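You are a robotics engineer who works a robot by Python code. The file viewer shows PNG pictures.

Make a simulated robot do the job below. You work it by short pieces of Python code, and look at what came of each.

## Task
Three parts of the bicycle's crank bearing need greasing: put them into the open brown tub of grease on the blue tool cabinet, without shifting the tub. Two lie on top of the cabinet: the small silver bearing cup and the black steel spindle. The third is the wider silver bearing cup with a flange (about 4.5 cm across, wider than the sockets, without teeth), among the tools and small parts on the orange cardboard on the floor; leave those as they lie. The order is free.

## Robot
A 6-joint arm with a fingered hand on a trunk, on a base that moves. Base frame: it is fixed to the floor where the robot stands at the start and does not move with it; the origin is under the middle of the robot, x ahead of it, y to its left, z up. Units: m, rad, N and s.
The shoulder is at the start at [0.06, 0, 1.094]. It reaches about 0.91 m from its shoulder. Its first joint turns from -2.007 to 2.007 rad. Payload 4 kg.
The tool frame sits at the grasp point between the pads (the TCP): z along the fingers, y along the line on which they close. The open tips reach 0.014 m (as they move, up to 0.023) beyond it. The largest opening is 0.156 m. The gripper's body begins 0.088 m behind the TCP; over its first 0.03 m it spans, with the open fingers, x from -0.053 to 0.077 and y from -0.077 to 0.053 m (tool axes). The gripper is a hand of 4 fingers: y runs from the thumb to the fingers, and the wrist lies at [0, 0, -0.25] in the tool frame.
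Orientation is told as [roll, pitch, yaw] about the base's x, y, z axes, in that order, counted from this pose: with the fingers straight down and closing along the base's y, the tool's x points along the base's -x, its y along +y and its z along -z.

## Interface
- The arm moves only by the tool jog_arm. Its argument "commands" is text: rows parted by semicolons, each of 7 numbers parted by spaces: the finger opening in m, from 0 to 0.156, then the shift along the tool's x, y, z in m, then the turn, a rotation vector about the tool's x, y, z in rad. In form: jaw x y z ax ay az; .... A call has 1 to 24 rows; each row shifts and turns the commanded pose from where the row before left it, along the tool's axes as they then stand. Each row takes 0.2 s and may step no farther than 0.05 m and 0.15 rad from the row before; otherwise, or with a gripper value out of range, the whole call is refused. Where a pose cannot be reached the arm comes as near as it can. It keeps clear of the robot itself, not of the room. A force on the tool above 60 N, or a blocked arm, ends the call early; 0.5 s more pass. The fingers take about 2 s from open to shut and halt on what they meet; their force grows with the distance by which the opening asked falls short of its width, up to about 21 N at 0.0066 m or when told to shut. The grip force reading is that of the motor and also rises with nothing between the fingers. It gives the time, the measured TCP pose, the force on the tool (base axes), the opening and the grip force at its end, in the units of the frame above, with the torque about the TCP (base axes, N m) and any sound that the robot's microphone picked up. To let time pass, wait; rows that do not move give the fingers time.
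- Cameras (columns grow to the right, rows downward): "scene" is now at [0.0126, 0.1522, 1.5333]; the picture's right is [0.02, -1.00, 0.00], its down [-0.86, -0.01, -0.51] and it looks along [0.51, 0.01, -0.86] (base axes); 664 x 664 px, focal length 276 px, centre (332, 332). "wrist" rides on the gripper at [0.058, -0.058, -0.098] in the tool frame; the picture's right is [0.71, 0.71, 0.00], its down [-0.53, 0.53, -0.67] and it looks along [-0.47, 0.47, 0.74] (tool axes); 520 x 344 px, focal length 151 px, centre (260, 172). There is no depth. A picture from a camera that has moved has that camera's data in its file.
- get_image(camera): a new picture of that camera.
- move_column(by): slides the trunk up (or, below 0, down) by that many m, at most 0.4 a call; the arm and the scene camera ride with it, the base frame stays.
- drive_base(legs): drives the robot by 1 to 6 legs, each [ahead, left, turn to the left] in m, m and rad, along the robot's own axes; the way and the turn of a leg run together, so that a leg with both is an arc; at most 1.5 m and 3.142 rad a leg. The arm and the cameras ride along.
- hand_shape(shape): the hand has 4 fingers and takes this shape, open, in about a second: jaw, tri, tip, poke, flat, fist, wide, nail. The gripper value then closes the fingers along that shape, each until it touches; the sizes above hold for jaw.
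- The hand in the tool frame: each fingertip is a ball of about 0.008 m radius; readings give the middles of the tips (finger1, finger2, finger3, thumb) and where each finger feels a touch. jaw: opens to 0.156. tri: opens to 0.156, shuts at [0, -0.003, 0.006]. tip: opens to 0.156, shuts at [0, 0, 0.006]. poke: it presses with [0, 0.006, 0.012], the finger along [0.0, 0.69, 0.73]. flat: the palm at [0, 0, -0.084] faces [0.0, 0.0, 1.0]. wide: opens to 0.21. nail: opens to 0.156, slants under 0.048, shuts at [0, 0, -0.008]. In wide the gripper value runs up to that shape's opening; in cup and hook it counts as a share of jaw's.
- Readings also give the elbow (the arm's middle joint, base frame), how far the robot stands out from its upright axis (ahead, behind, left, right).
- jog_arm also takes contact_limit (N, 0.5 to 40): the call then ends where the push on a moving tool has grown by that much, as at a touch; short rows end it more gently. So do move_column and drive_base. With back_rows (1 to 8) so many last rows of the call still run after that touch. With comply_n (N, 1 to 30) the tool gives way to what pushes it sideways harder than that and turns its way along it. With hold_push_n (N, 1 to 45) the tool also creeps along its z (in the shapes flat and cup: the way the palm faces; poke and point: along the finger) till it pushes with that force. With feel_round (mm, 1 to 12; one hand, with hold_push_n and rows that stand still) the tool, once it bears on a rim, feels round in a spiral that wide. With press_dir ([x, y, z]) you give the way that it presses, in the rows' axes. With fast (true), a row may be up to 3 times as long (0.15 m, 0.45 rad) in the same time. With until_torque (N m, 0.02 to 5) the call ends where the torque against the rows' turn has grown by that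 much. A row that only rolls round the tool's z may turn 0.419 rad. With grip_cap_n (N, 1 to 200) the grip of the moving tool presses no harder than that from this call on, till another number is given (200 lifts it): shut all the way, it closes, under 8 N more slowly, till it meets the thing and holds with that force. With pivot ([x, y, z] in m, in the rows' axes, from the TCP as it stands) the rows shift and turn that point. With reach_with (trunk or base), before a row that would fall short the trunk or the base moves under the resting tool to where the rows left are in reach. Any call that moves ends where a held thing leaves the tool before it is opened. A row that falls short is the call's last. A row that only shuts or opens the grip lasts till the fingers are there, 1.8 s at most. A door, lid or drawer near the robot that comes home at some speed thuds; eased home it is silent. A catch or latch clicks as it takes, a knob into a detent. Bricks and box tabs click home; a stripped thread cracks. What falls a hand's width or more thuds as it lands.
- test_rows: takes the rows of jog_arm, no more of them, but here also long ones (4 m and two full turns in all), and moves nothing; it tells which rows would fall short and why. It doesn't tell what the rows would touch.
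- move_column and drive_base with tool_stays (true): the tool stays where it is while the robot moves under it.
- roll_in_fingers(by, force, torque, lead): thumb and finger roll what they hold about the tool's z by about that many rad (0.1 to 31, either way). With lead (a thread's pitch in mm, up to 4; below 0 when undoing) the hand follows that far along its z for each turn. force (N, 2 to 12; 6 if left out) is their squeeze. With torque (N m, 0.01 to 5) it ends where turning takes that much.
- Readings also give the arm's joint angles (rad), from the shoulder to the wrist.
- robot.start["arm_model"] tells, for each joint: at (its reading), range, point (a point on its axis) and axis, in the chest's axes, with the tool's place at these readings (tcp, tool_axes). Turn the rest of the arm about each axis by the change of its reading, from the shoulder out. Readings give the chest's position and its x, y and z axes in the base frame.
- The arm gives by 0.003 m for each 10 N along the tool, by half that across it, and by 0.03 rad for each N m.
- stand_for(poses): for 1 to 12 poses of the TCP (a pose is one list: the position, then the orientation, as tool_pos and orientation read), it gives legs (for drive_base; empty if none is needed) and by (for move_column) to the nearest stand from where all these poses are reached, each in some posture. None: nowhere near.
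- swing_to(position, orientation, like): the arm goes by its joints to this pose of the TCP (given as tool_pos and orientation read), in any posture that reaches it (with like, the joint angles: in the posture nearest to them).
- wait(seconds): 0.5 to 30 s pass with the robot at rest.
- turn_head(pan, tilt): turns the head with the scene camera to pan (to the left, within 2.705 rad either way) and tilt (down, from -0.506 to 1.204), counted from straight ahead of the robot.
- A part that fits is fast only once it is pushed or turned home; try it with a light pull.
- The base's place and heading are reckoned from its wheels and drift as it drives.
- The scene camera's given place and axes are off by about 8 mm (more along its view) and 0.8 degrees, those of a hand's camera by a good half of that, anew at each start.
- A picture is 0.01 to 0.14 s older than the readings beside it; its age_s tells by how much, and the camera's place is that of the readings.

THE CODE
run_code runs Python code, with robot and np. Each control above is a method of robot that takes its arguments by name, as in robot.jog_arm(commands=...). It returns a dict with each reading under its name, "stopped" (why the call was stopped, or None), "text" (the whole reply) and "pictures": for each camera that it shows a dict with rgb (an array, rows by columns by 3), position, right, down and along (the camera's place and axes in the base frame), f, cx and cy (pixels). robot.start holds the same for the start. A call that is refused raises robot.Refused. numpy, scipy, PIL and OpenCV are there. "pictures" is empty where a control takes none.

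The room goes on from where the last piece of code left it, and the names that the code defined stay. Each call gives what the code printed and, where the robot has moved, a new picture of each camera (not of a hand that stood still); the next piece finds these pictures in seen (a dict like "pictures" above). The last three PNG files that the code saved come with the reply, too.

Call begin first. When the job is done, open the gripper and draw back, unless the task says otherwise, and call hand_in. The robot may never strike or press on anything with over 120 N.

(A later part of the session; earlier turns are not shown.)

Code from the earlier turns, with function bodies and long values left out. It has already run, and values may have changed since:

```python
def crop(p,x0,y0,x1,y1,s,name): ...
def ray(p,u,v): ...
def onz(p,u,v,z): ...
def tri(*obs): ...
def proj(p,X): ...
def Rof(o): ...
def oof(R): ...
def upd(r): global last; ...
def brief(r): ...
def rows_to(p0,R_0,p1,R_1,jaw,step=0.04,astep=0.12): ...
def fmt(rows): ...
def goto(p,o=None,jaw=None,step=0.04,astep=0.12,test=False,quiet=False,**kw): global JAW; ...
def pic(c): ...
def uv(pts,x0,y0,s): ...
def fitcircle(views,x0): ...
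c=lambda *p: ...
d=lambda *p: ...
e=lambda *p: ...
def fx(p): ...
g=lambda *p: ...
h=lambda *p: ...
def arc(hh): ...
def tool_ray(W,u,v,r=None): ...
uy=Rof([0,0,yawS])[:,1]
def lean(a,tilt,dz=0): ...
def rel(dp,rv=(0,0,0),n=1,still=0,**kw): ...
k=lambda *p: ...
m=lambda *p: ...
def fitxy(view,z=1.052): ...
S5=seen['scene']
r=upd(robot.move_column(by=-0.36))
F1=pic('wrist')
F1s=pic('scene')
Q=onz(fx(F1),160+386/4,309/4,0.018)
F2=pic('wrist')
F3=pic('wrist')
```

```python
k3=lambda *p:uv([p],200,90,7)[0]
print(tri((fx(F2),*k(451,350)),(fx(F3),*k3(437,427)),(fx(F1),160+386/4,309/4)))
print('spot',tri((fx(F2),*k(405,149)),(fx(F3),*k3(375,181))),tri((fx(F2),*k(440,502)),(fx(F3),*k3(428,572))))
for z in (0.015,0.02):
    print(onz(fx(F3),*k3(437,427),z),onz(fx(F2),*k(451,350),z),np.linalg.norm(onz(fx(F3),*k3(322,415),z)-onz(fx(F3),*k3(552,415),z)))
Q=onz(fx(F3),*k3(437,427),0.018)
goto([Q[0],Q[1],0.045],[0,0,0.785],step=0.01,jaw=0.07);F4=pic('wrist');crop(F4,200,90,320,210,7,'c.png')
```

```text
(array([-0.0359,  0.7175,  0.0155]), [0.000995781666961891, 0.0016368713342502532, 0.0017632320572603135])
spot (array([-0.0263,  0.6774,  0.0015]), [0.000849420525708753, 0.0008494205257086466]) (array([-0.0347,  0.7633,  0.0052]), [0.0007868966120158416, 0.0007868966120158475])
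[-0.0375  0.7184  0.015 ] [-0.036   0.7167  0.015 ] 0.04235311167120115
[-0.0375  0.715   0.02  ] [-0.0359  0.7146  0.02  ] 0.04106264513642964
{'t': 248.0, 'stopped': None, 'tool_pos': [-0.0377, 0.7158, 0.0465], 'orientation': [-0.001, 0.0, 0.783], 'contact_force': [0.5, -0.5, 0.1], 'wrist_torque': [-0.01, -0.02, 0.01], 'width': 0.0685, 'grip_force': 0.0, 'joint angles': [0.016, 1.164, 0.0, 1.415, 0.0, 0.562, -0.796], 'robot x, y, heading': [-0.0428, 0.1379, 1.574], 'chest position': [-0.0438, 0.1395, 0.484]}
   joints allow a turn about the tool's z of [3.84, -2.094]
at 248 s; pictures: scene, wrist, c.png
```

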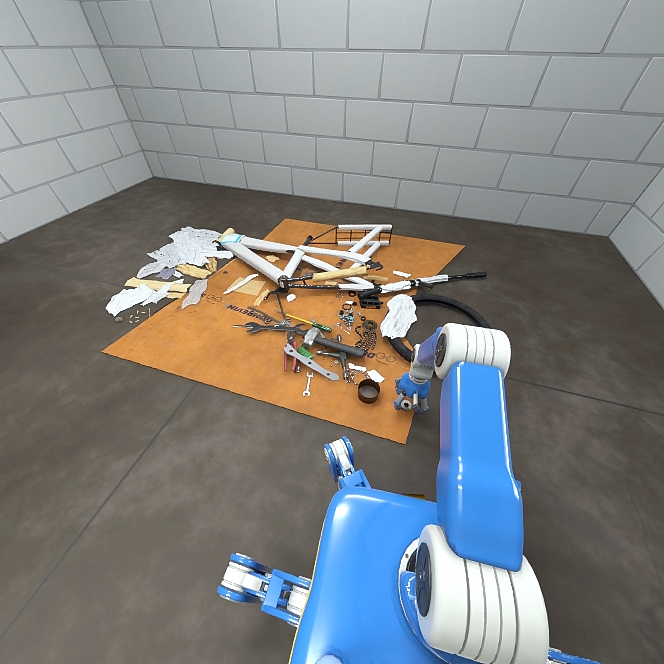

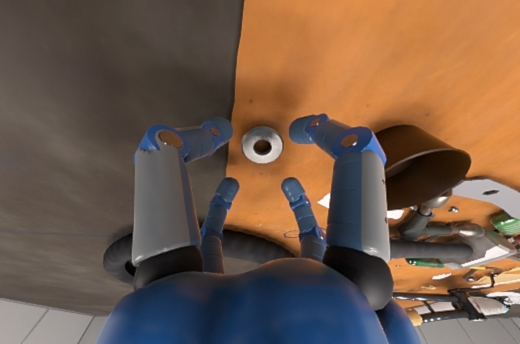

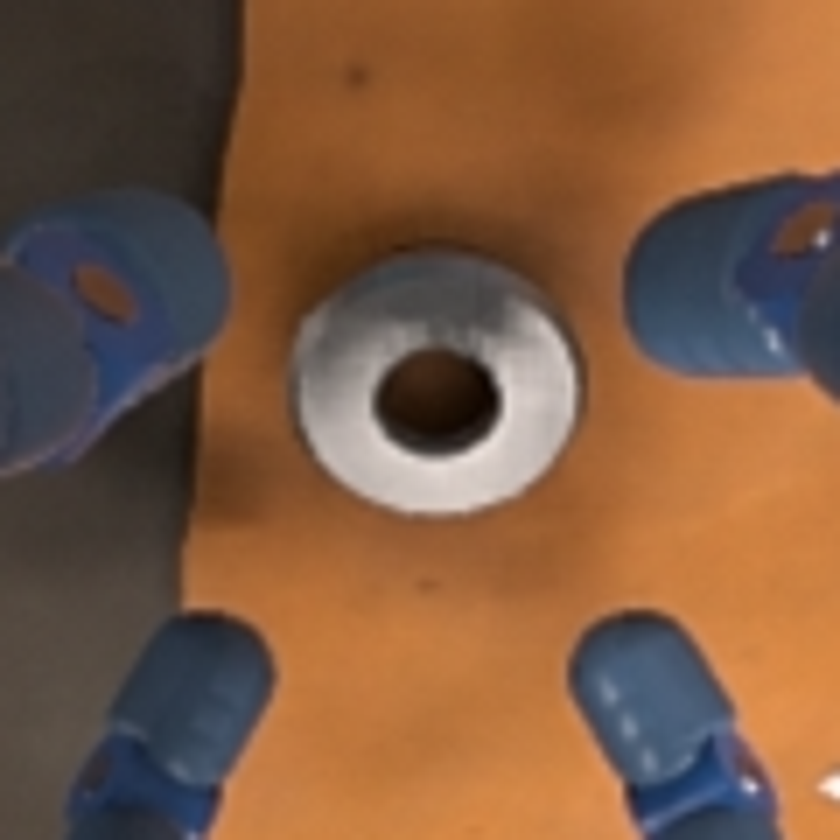

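```python
Q=onz(fx(F4),*k3(438,402),0.016);print(Q)
r=goto([Q[0],Q[1],0.012],[0,0,0.785],step=0.003,contact_limit=3)
r=upd(robot.jog_arm(commands="; ".join(["0.055 0 0 0 0 0 0"]*4),hold_push_n=3));brief(r)
r=upd(robot.jog_arm(commands="; ".join(["0 0 0 0 0 0 0"]*6),grip_cap_n=7,hold_push_n=3));JAW=0
r=upd(robot.wait(seconds=1));brief(r);print(r['fingertips'])
r=rel([0,0,0.024],n=6,still=4);brief(r);print(r['fingertips'])
F5=pic('wrist');crop(F5,200,90,320,210,7,'c.png')
```

```text
[-0.0365  0.7153  0.016 ]
{'t': 250.5, 'stopped': "stopped in row 10: the force on the tool changed by as much as was asked; the commanded pose now lies on the row's line, as far along as the tool got", 'tool_pos': [-0.0385, 0.715, 0.0217], 'orientation': [0.001, -0.002, 0.783], 'contact_force': [-0.4, -0.5, 1.1], 'wrist_torque': [0.02, -0.01, -0.03], 'width': 0.069, 'grip_force': 0.0, 'joint angles': [0.016, 1.23, 0.0, 1.37, -0.002, 0.538, -0.796], 'robot x, y, heading': [-0.0428, 0.1379, 1.574], 'chest position': [-0.0438, 0.1395, 0.484]}
   touch [None, None, [-0.0425, -0.0009, 0.0166], None]
   joints allow a turn about the tool's z of [3.84, -2.094]
   stopped in row 10 the force on the tool changed by as much as was asked; the commanded pose now lies on the row's line, as far along as the tool got
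{'t': 252.3, 'stopped': None, 'tool_pos': [-0.0387, 0.7154, 0.0214], 'orientation': [0.001, -0.002, 0.783], 'contact_force': [0.0, -1.1, 2.6], 'wrist_torque': [0.04, 0.0, 0.0], 'width': 0.0555, 'grip_force': 0.1, 'joint angles': [0.016, 1.232, 0.0, 1.368, -0.002, 0.538, -0.794], 'robot x, y, heading': [-0.0428, 0.1379, 1.574], 'chest position': [-0.0438, 0.1394, 0.484]}
   mean force [-0.11, -0.59, 2.68]
   touch [None, [0.0014, 0.0343, 0.0152], [-0.0341, -0.0014, 0.0149], None]
   joints allow a turn about the tool's z of [3.84, -2.094]
{'t': 255.3, 'stopped': None, 'tool_pos': [-0.0374, 0.7159, 0.0201], 'orientation': [-0.002, -0.002, 0.783], 'contact_force': [0.0, -0.9, 3.7], 'wrist_torque': [-0.06, -0.04, -0.01], 'width': 0.035, 'grip_force': 6.9, 'joint angles': [0.016, 1.237, 0.0, 1.363, -0.005, 0.543, -0.791], 'robot x, y, heading': [-0.0428, 0.1379, 1.574], 'chest position': [-0.0438, 0.1394, 0.484]}
   mean force [-0.02, -1.16, 4.34]
   touch [[0.0181, -0.0002, 0.0041], [-0.0001, 0.0179, 0.0054], [-0.0165, -0.0002, 0.0053], [0.0, -0.0199, 0.0078]]
[[0.024, 0.0002, 0.005], [-0.0001, 0.0221, 0.0052], [-0.0204, -0.0001, 0.0048], [-0.0003, -0.0225, 0.0055]]
{'t': 257.4, 'stopped': None, 'tool_pos': [-0.038, 0.7161, 0.0424], 'orientation': [-0.001, -0.002, 0.783], 'contact_force': [-0.2, 0.3, -0.2], 'wrist_torque': [0.0, 0.01, 0.02], 'width': 0.0345, 'grip_force': 7.8, 'joint angles': [0.014, 1.176, 0.0, 1.408, 0.0, 0.555, -0.794], 'robot x, y, heading': [-0.0428, 0.1379, 1.574], 'chest position': [-0.0438, 0.1395, 0.484]}
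   mean force [-0.14, -0.07, -0.32]
   touch [[0.0182, 0.0, 0.0041], [0.0003, 0.0176, 0.0034], [-0.0162, -0.0002, 0.0051], [0.0004, -0.0169, 0.0027]]
   joints allow a turn about the tool's z of [3.84, -2.094]
[[0.0243, 0.0013, 0.005], [-0.0001, 0.0221, 0.0052], [-0.0217, -0.0001, 0.0045], [-0.0003, -0.0225, 0.0055]]
at 257 s; pictures: scene, wrist, c.png
```

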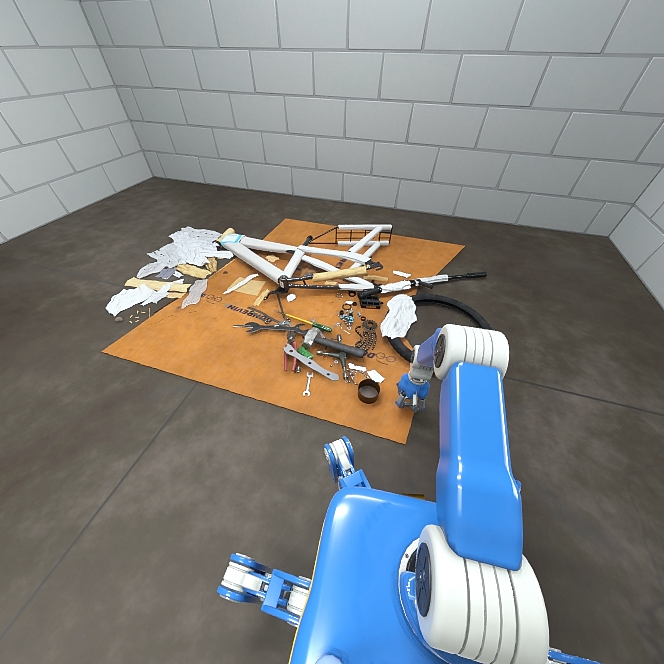

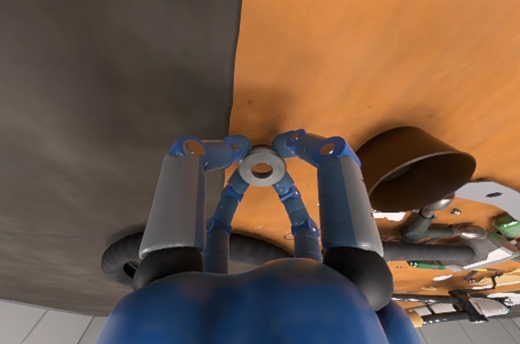

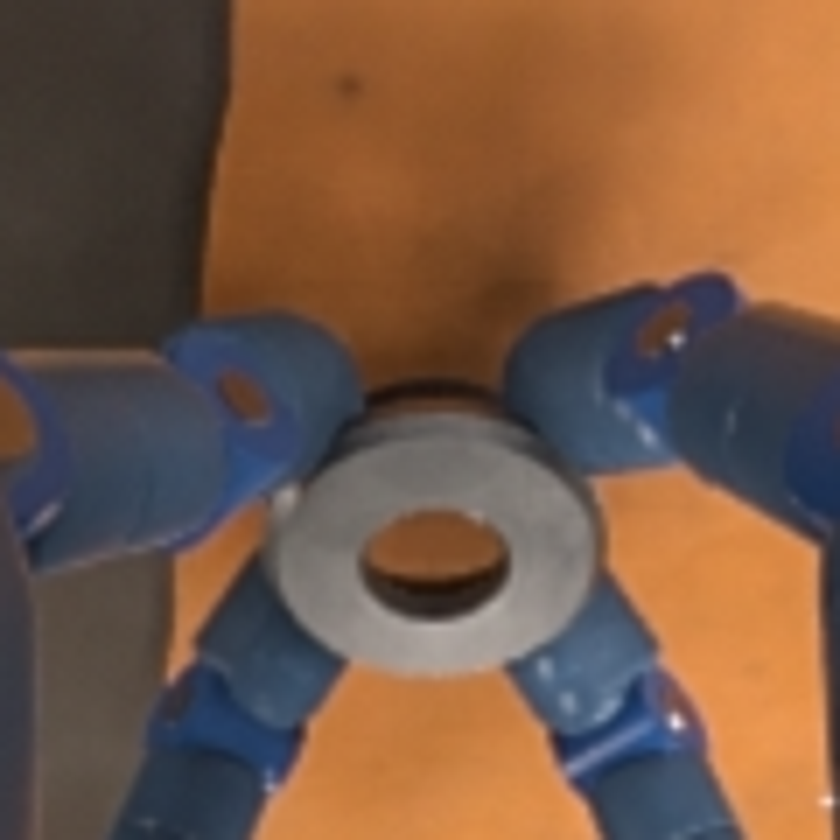

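```python
goto([-0.04,0.70,0.20],[0,0,0.785],step=0.02,quiet=True)
goto([-0.04,0.60,0.43],[0,0,0.785],step=0.03)
F6=pic('scene');crop(F6,230,260,430,430,6,'a.png')
r=upd(robot.move_column(by=0.4));r=upd(robot.move_column(by=0.36));brief(r)
r=upd(robot.drive_base(legs=[[-0.22,0,0],[0,0,-1.675]]));brief(r)
upd(robot.turn_head(pan=-0.15,tilt=0.95))
```

```text
{'t': 261.8, 'stopped': None, 'tool_pos': [-0.0435, 0.6014, 0.4303], 'orientation': [0.0, -0.004, 0.782], 'contact_force': [0.0, 0.2, 0.1], 'wrist_torque': [-0.04, 0.0, -0.01], 'width': 0.0345, 'grip_force': 7.0, 'joint angles': [0.003, 0.098, 0.0, 1.89, -0.003, 1.148, -0.78], 'robot x, y, heading': [-0.0428, 0.1379, 1.574], 'chest position': [-0.0438, 0.1396, 0.484]}
   touch [[0.0176, -0.0004, 0.0043], [0.0008, 0.018, 0.004], [-0.0163, 0.0, 0.0048], [0.0, -0.0167, 0.0023]]
   joints allow a turn about the tool's z of [3.665, -2.094]
{'t': 272.4, 'stopped': None, 'tool_pos': [-0.0423, 0.6019, 1.1894], 'orientation': [0.0, -0.004, 0.782], 'contact_force': [0.5, 0.6, -0.9], 'wrist_torque': [0.01, 0.01, -0.01], 'width': 0.034, 'grip_force': 7.2, 'joint angles': [0.003, 0.101, 0.0, 1.892, -0.002, 1.147, -0.782], 'robot x, y, heading': [-0.0428, 0.1379, 1.574], 'chest position': [-0.0437, 0.1403, 1.2443]}
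   touch [[0.0188, 0.0007, 0.0045], [0.0003, 0.0184, 0.0056], [-0.0164, 0.0002, 0.0053], [0.0005, -0.0166, 0.0029]]
{'t': 286.3, 'stopped': None, 'tool_pos': [0.4163, -0.1143, 1.1899], 'orientation': [-0.001, -0.003, -0.864], 'contact_force': [0.5, -0.5, -1.2], 'wrist_torque': [0.0, 0.03, -0.02], 'width': 0.0337, 'grip_force': 6.7, 'joint angles': [0.003, 0.099, 0.0, 1.89, -0.002, 1.15, -0.782], 'robot x, y, heading': [-0.0403, -0.0749, -0.072], 'chest position': [-0.0447, -0.0797, 1.2433]}
   touch [[0.0177, 0.0001, 0.0053], [0.0001, 0.0177, 0.0049], [-0.016, 0.0002, 0.005], [-0.0003, -0.0168, 0.0035]]
at 288 s; pictures: scene, wrist, a.png
```

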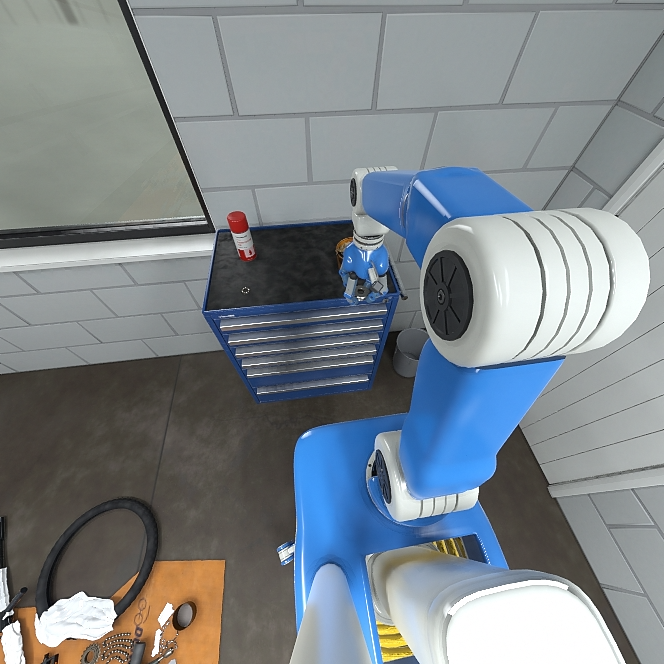

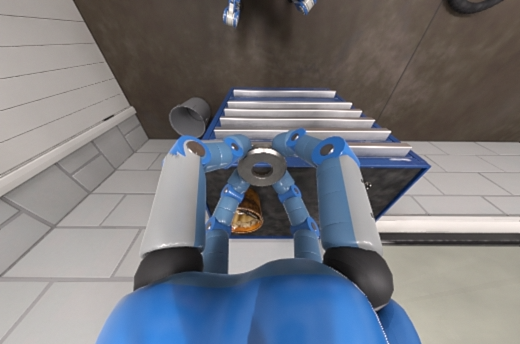

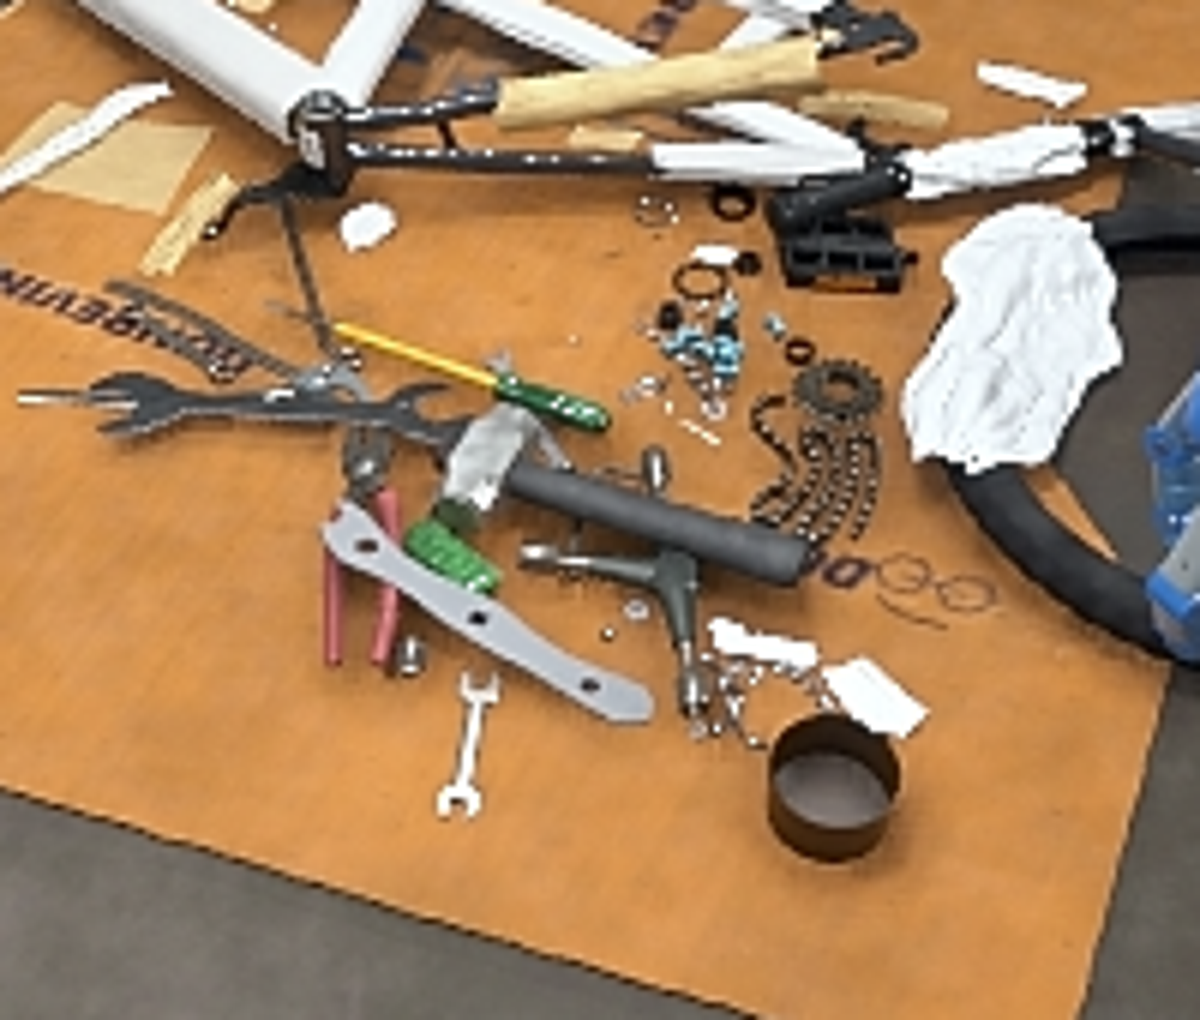

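```python
S6=seen['scene'];print(onz(S6,203,312,0.98),onz(S6,399,293,0.98),onz(S6,245.5,290,0.962))
r=upd(robot.drive_base(legs=[[0.21,-0.01,-0.03]]));brief(r)
goto([0.80,-0.21,1.17],[0,0,-1.14],step=0.02,quiet=True);upd(robot.wait(seconds=0.5));U1=pic('wrist')
goto([0.74,-0.21,1.12],[0,0,-1.14],step=0.015,quiet=True);r=upd(robot.wait(seconds=0.5));brief(r);U2=pic('wrist')
crop(U1,160,0,360,180,5,'a.png');crop(U2,160,20,360,200,5,'b.png')
```

```text
[0.6537 0.3506 0.98  ] [ 0.5934 -0.3205  0.98  ] [0.7449 0.2116 0.962 ]
{'t': 291.4, 'stopped': None, 'tool_pos': [0.6173, -0.1571, 1.1893], 'orientation': [0.002, -0.003, -0.892], 'contact_force': [-0.3, 0.4, -0.4], 'wrist_torque': [-0.03, 0.02, 0.0], 'width': 0.0341, 'grip_force': 6.7, 'joint angles': [0.003, 0.099, 0.0, 1.888, -0.002, 1.15, -0.782], 'robot x, y, heading': [0.156, -0.1084, -0.101], 'chest position': [0.1578, -0.1079, 1.2451]}
   touch [[0.0178, -0.0004, 0.0051], [0.0004, 0.0174, 0.0053], [-0.0157, 0.0001, 0.0053], [0.0001, -0.0172, 0.0032]]
{'t': 296.7, 'stopped': None, 'tool_pos': [0.7424, -0.2106, 1.119], 'orientation': [-0.006, 0.002, -1.145], 'contact_force': [-1.0, 1.3, -0.1], 'wrist_torque': [0.0, 0.04, 0.01], 'width': 0.0324, 'grip_force': 6.8, 'joint angles': [0.079, 0.586, 0.0, 1.414, -0.003, 1.145, -0.604], 'robot x, y, heading': [0.1562, -0.1084, -0.101], 'chest position': [0.158, -0.1083, 1.2438]}
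   mean force [-0.15, 0.23, -0.6]
   touch [[0.0176, -0.0007, 0.005], [-0.0002, 0.017, 0.0053], [-0.0158, -0.0006, 0.005], [-0.0002, -0.017, 0.0043]]
at 297 s; pictures: scene, wrist, a.png, b.png
```

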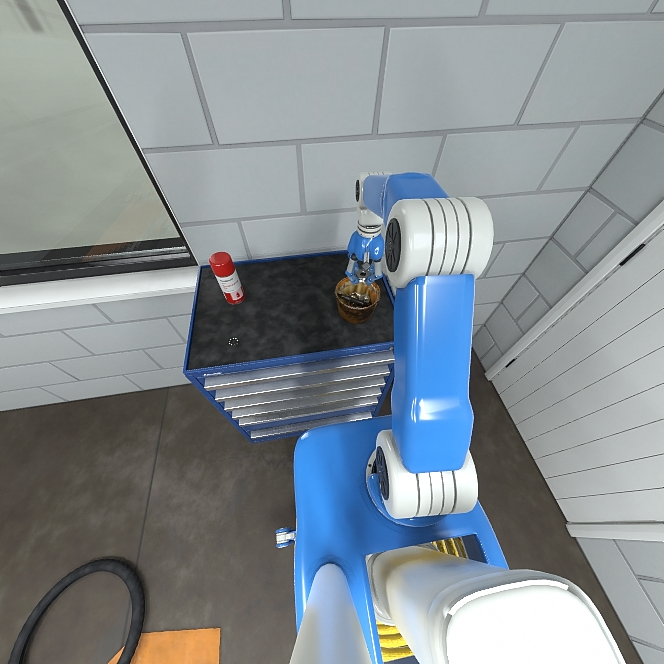

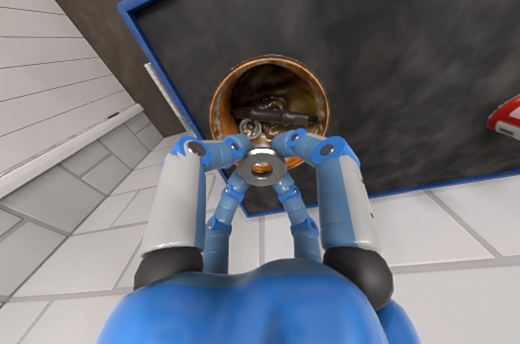

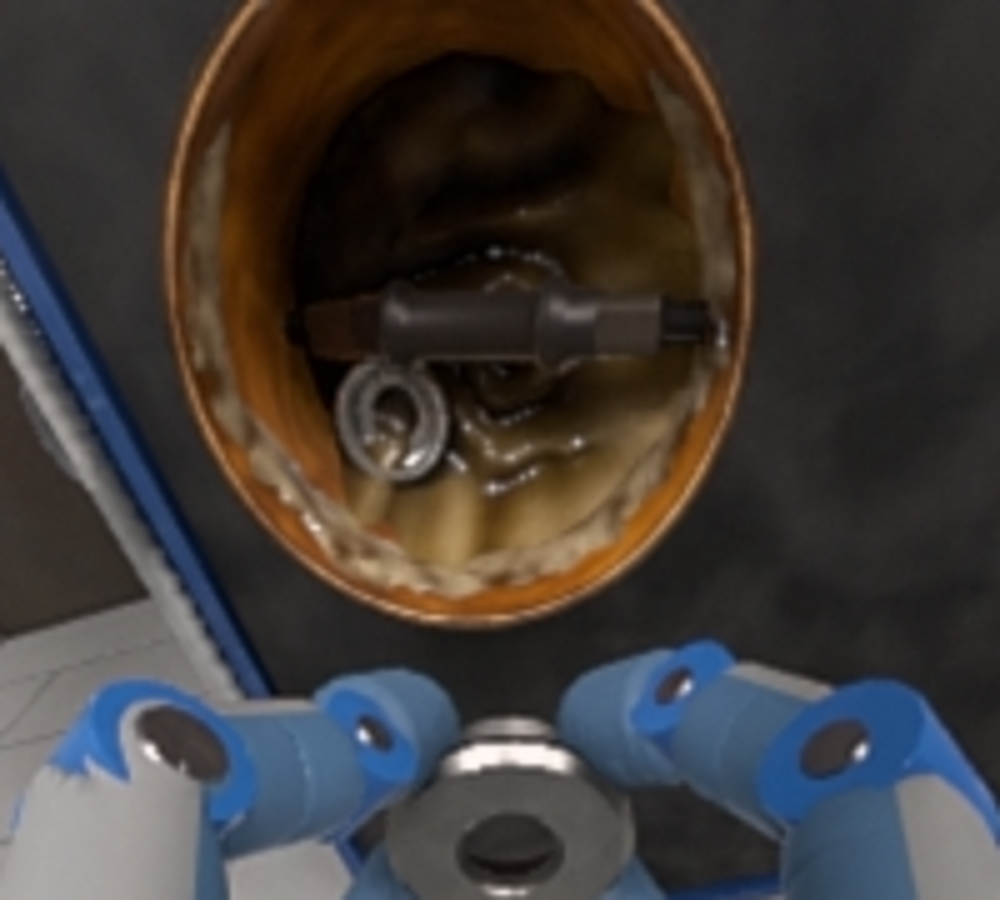

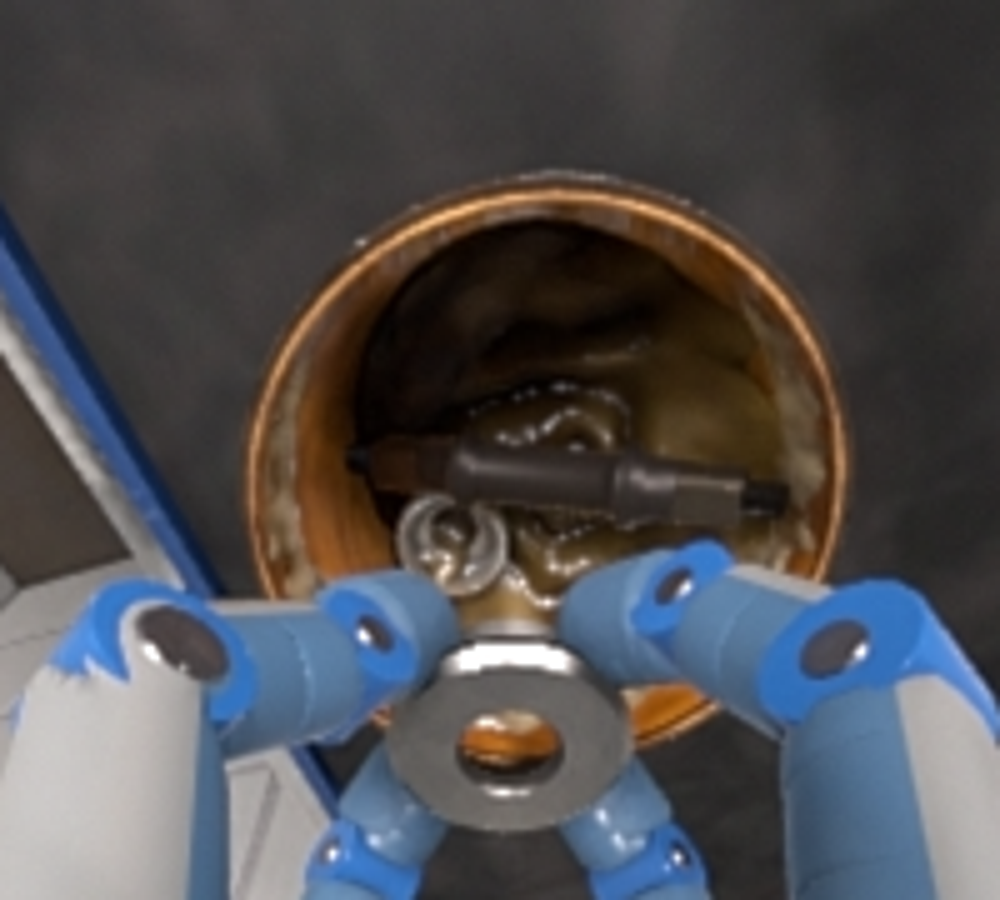

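```python
u1=(fx(U1),uv([(164,245),(756,250),(470,629),(250,0),(660,0),(245,515),(690,505)],160,0,5))
u2=(fx(U2),uv([(246,480),(555,174),(852,470),(345,262),(762,255),(825,590),(690,725)],160,20,5))
print(fitxy(u1),fitxy(u2),fitcircle([u1,u2],[0.75,-0.2,1.06,0.07]))
T=np.append((fitxy(u1)[:2]+fitxy(u2)[:2])/2,1.052)
q=T-0.013*uy
goto([q[0],q[1],1.085],[0,0,-1.14],step=0.006,quiet=True)
r=upd(robot.wait(seconds=0.5));brief(r);print(q)
U3=pic('wrist');crop(U3,140,20,380,240,4,'b.png');crop(pic('scene'),300,235,420,345,7,'a.png')
```

```text
[ 0.7477 -0.2032  0.0695] [ 0.744  -0.2014  0.069 ] (array([ 0.7485, -0.2034,  1.0431,  0.0727]), np.float64(0.001747789195570032))
{'t': 299.0, 'stopped': None, 'tool_pos': [0.7319, -0.1971, 1.0849], 'orientation': [0.005, 0.002, -1.136], 'contact_force': [0.1, 0.6, 0.1], 'wrist_torque': [0.0, -0.02, 0.02], 'width': 0.0334, 'grip_force': 7.1, 'joint angles': [0.061, 0.585, 0.0, 1.522, 0.007, 1.031, -0.599], 'robot x, y, heading': [0.1562, -0.1084, -0.101], 'chest position': [0.1575, -0.108, 1.2438]}
   mean force [-0.14, 0.16, -0.75]
   touch [[0.0174, -0.0009, 0.0052], [0.0004, 0.0177, 0.0045], [-0.0156, 0.0003, 0.0049], [0.0004, -0.0171, 0.0039]]
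[ 0.7336 -0.1977  1.052 ]
at 299 s; pictures: scene, wrist, b.png, a.png
```

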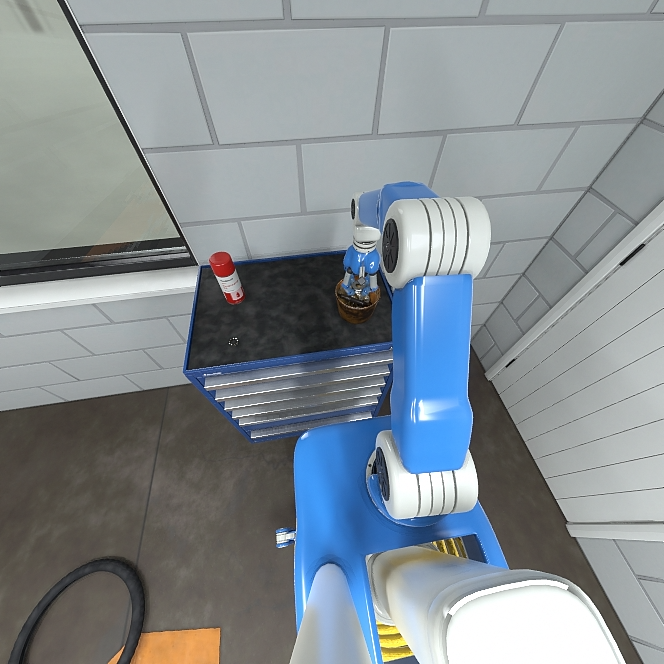

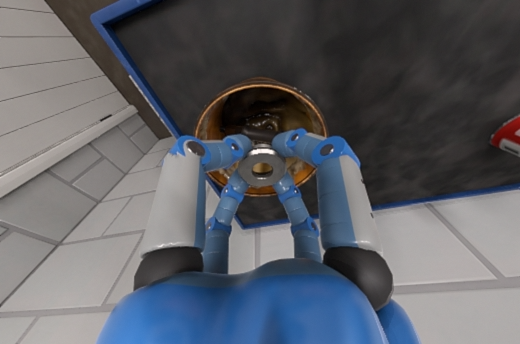

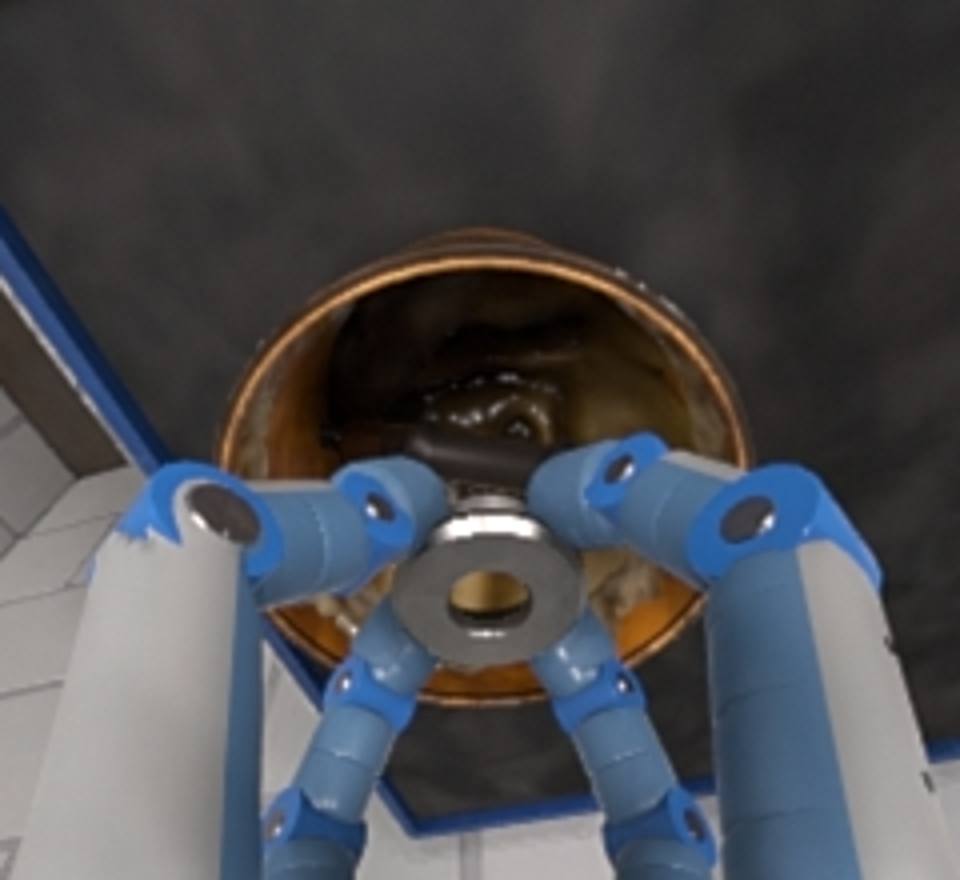

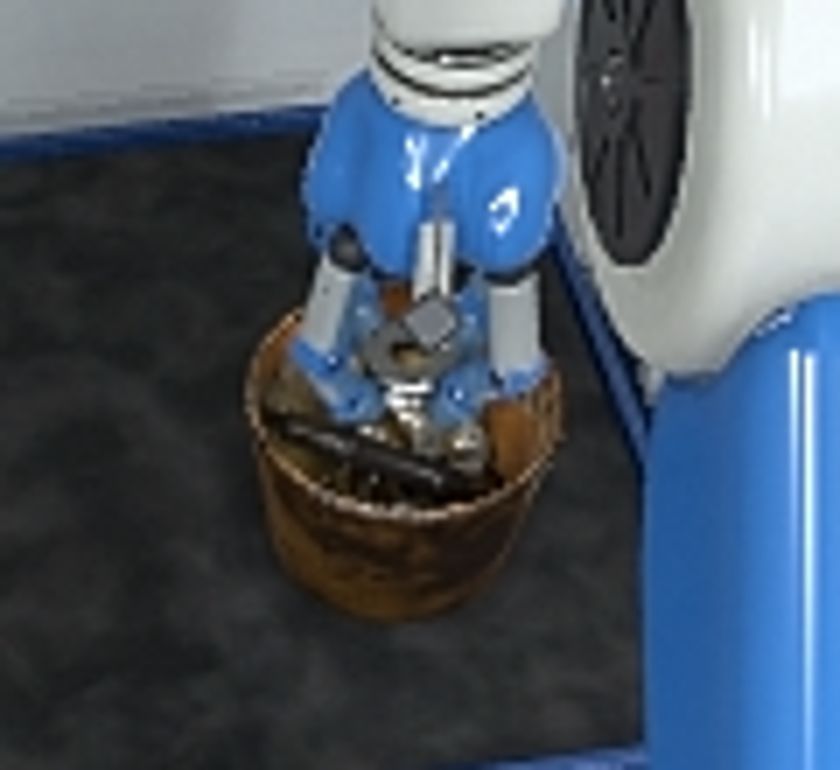

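```python
u3=(fx(U3),uv([(218,455),(485,250),(750,455),(310,303),(660,303),(485,706),(300,655),(670,650)],140,20,4))
print(fitxy(u3),fitcircle([u1,u2,u3],[0.75,-0.2,1.06,0.07]))
r=rel([0,0,-0.039],n=13,contact_limit=2);brief(r)
U4=pic('wrist');crop(U4,140,20,380,240,4,'b.png');crop(pic('scene'),300,235,420,345,7,'a.png')
```

```text
[ 0.7445 -0.2014  0.0696] (array([ 0.7475, -0.203 ,  1.0472,  0.0716]), np.float64(0.002266469832014978))
{'t': 301.9, 'stopped': None, 'tool_pos': [0.7324, -0.1968, 1.0454], 'orientation': [0.007, 0.002, -1.137], 'contact_force': [-0.2, 1.3, -0.2], 'wrist_torque': [0.0, -0.02, 0.02], 'width': 0.0331, 'grip_force': 7.1, 'joint angles': [0.061, 0.646, 0.0, 1.546, 0.007, 0.946, -0.6], 'robot x, y, heading': [0.1562, -0.1084, -0.101], 'chest position': [0.1575, -0.1081, 1.2438]}
   touch [[0.0178, 0.0, 0.0053], [0.0008, 0.0172, 0.0053], [-0.0151, 0.0004, 0.0054], [-0.0001, -0.0166, 0.0044]]
   joints allow a turn about the tool's z of [3.491, -2.269]
at 302 s; pictures: scene, wrist, b.png, a.png
```

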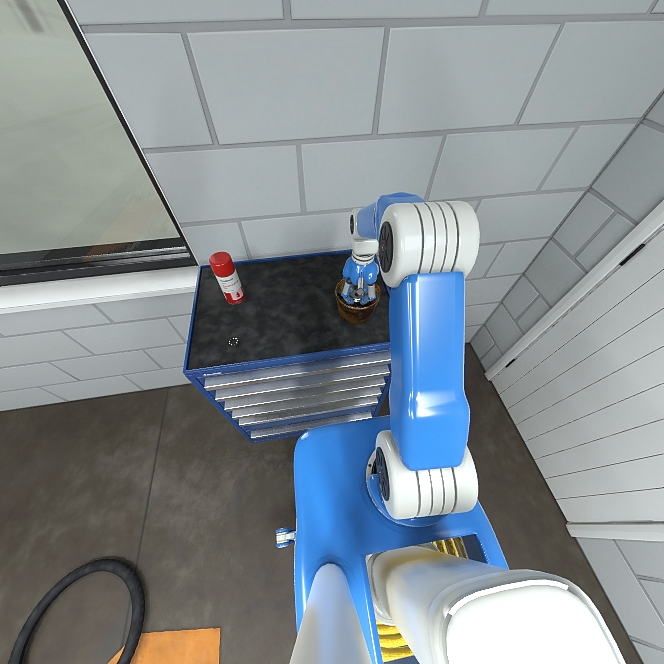

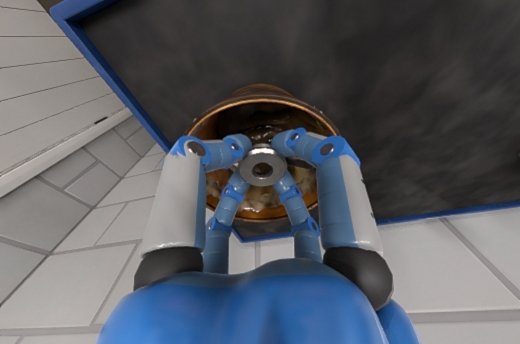

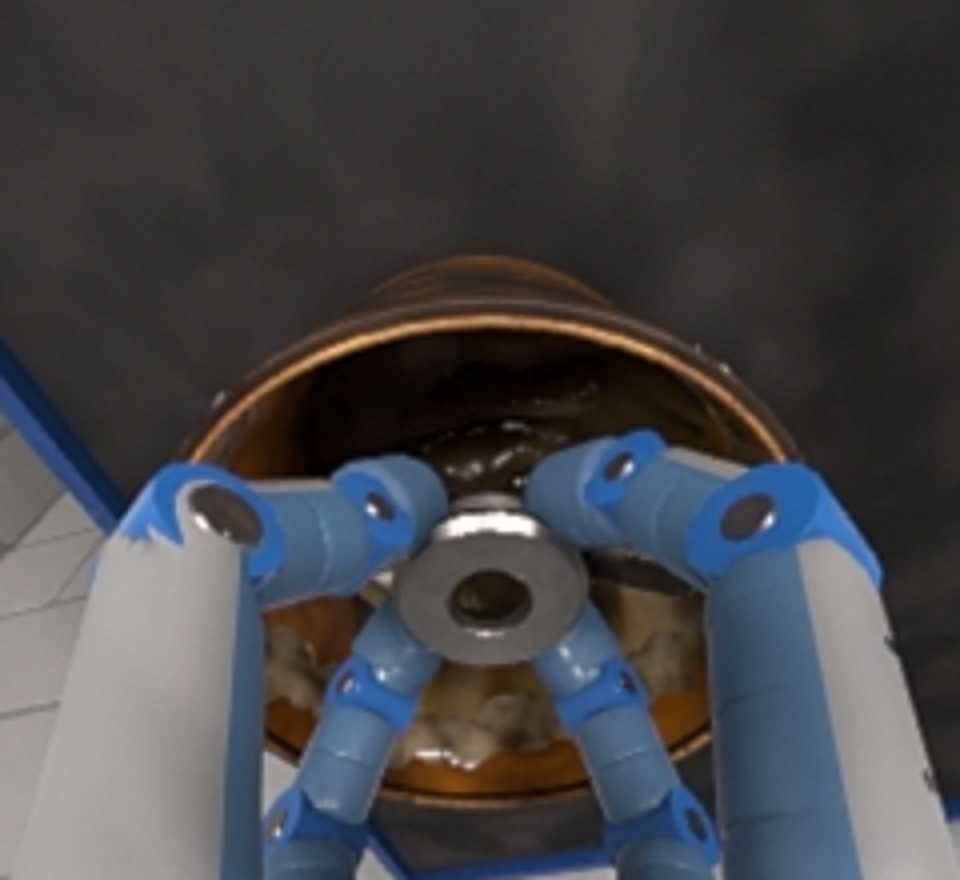

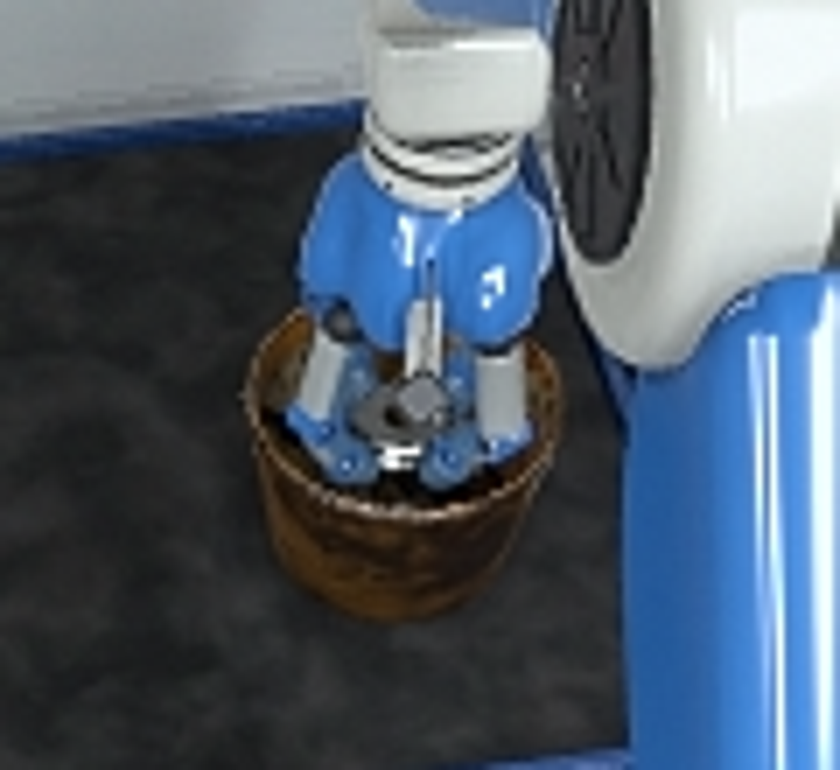

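```python
r=upd(robot.jog_arm(commands="0.042 0 0 0 0 0 0; 0.042 0 0 0 0 0 0; 0.05 0 0 0 0 0 0; 0.05 0 0 0 0 0 0; 0.05 0 0 0 0 0 0"));JAW=0.05;brief(r)
r=upd(robot.wait(seconds=0.7));brief(r)
U4=pic('wrist');crop(U4,140,20,380,240,4,'b.png');crop(pic('scene'),300,235,420,345,7,'a.png')
```

```text
{'t': 303.9, 'stopped': None, 'tool_pos': [0.7325, -0.1968, 1.0453], 'orientation': [0.007, 0.002, -1.137], 'contact_force': [-0.1, 0.1, -0.2], 'wrist_torque': [-0.02, 0.0, -0.02], 'width': 0.0488, 'grip_force': 0.1, 'joint angles': [0.061, 0.648, 0.0, 1.545, 0.007, 0.946, -0.6], 'robot x, y, heading': [0.1562, -0.1084, -0.101], 'chest position': [0.1575, -0.1082, 1.2438]}
   mean force [0.03, 0.12, -0.27]
   joints allow a turn about the tool's z of [3.491, -2.269]
{'t': 304.6, 'stopped': None, 'tool_pos': [0.7324, -0.1968, 1.0454], 'orientation': [0.007, 0.002, -1.137], 'contact_force': [0.0, 0.0, -0.5], 'wrist_torque': [-0.01, -0.03, 0.0], 'width': 0.0487, 'grip_force': 0.1, 'joint angles': [0.061, 0.648, 0.0, 1.545, 0.007, 0.946, -0.6], 'robot x, y, heading': [0.1562, -0.1084, -0.101], 'chest position': [0.1567, -0.1087, 1.2448]}
   mean force [0.11, 0.07, 0.09]
at 305 s; pictures: scene, wrist, b.png, a.png
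```

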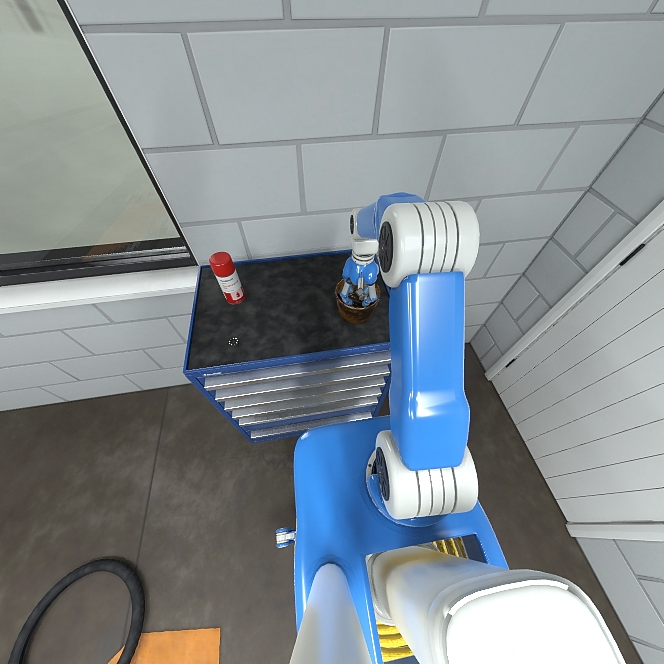

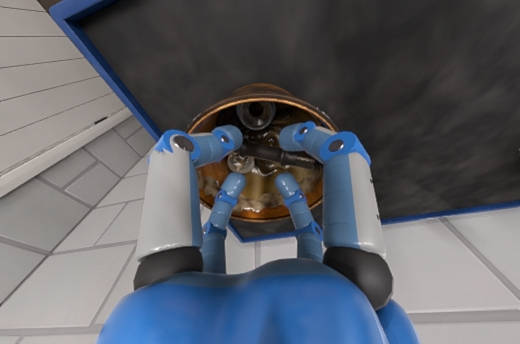

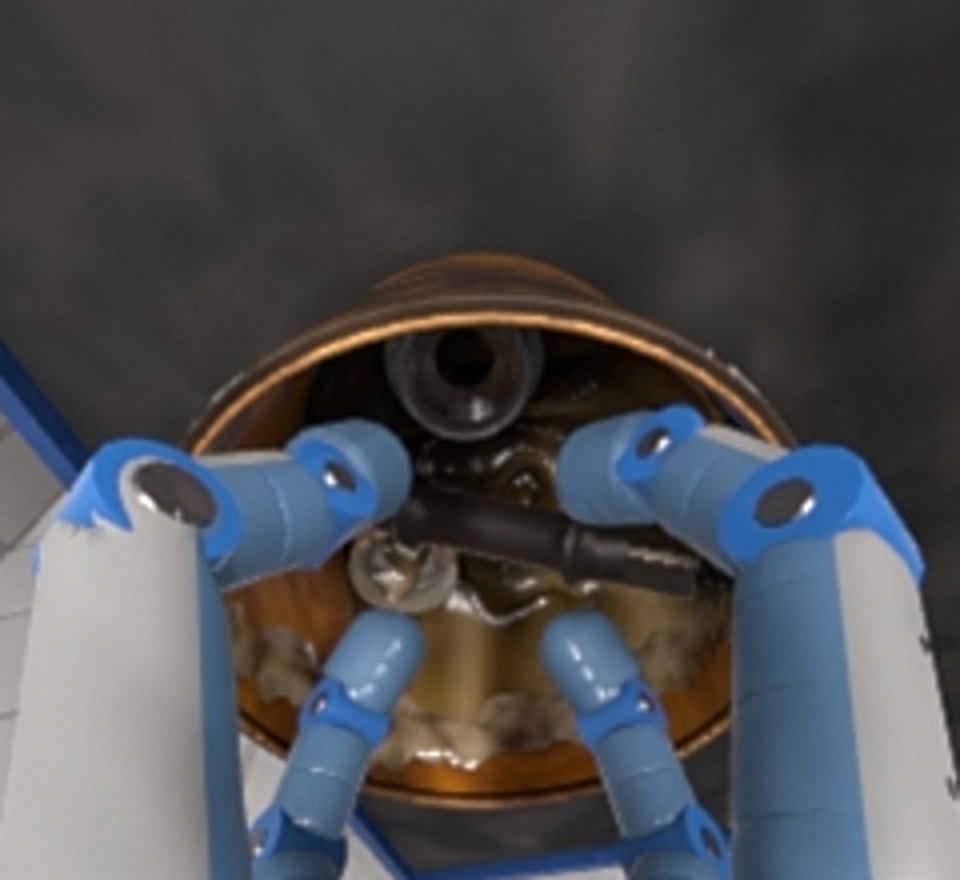

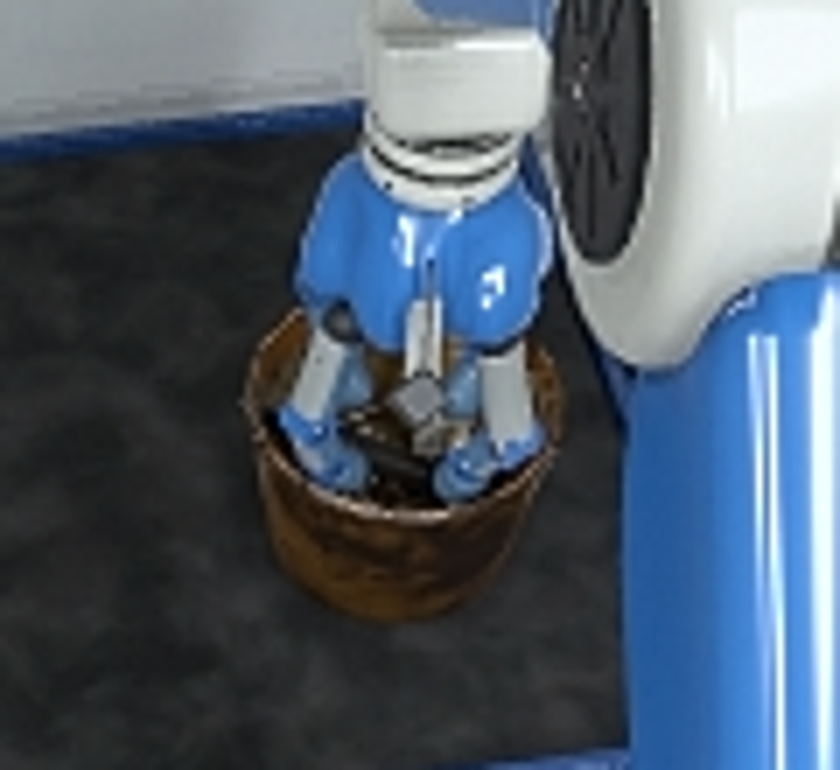

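```python
r=rel([0,0,0.08],n=12,still=1)
goto([0.80,-0.21,1.17],[0,0,-1.14],step=0.02,quiet=True);upd(robot.wait(seconds=1));U5=pic('wrist');crop(U5,160,0,360,180,5,'b.png')
goto([0.62,-0.30,1.28],[0,0,-0.9],step=0.03,quiet=True)
r=goto([0.52,-0.38,1.30],[0,0,-0.9],step=0.03,jaw=0.156)
r=upd(robot.wait(seconds=2));brief(r)
crop(pic('scene'),170,230,420,400,4,'a.png')
```

```text
{'t': 314.5, 'stopped': None, 'tool_pos': [0.5162, -0.3828, 1.301], 'orientation': [-0.003, -0.004, -0.893], 'contact_force': [-0.2, 0.8, -0.3], 'wrist_torque': [0.0, -0.03, 0.0], 'width': 0.1526, 'grip_force': 0.1, 'joint angles': [0.628, 0.047, 0.0, 1.632, -0.005, 1.463, -1.405], 'robot x, y, heading': [0.1563, -0.1084, -0.101], 'chest position': [0.1572, -0.1077, 1.2443]}
   joints allow a turn about the tool's z of [4.363, -1.571]
{'t': 316.5, 'stopped': None, 'tool_pos': [0.5175, -0.3833, 1.3008], 'orientation': [-0.003, -0.004, -0.893], 'contact_force': [0.4, 1.0, -0.2], 'wrist_torque': [0.04, 0.0, -0.02], 'width': 0.1553, 'grip_force': 0.1, 'joint angles': [0.628, 0.049, 0.0, 1.628, -0.003, 1.463, -1.405], 'robot x, y, heading': [0.1562, -0.1084, -0.101], 'chest position': [0.1573, -0.1078, 1.2443]}
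   mean force [0.07, 0.1, -0.11]
at 317 s; pictures: scene, wrist, b.png, a.png
```

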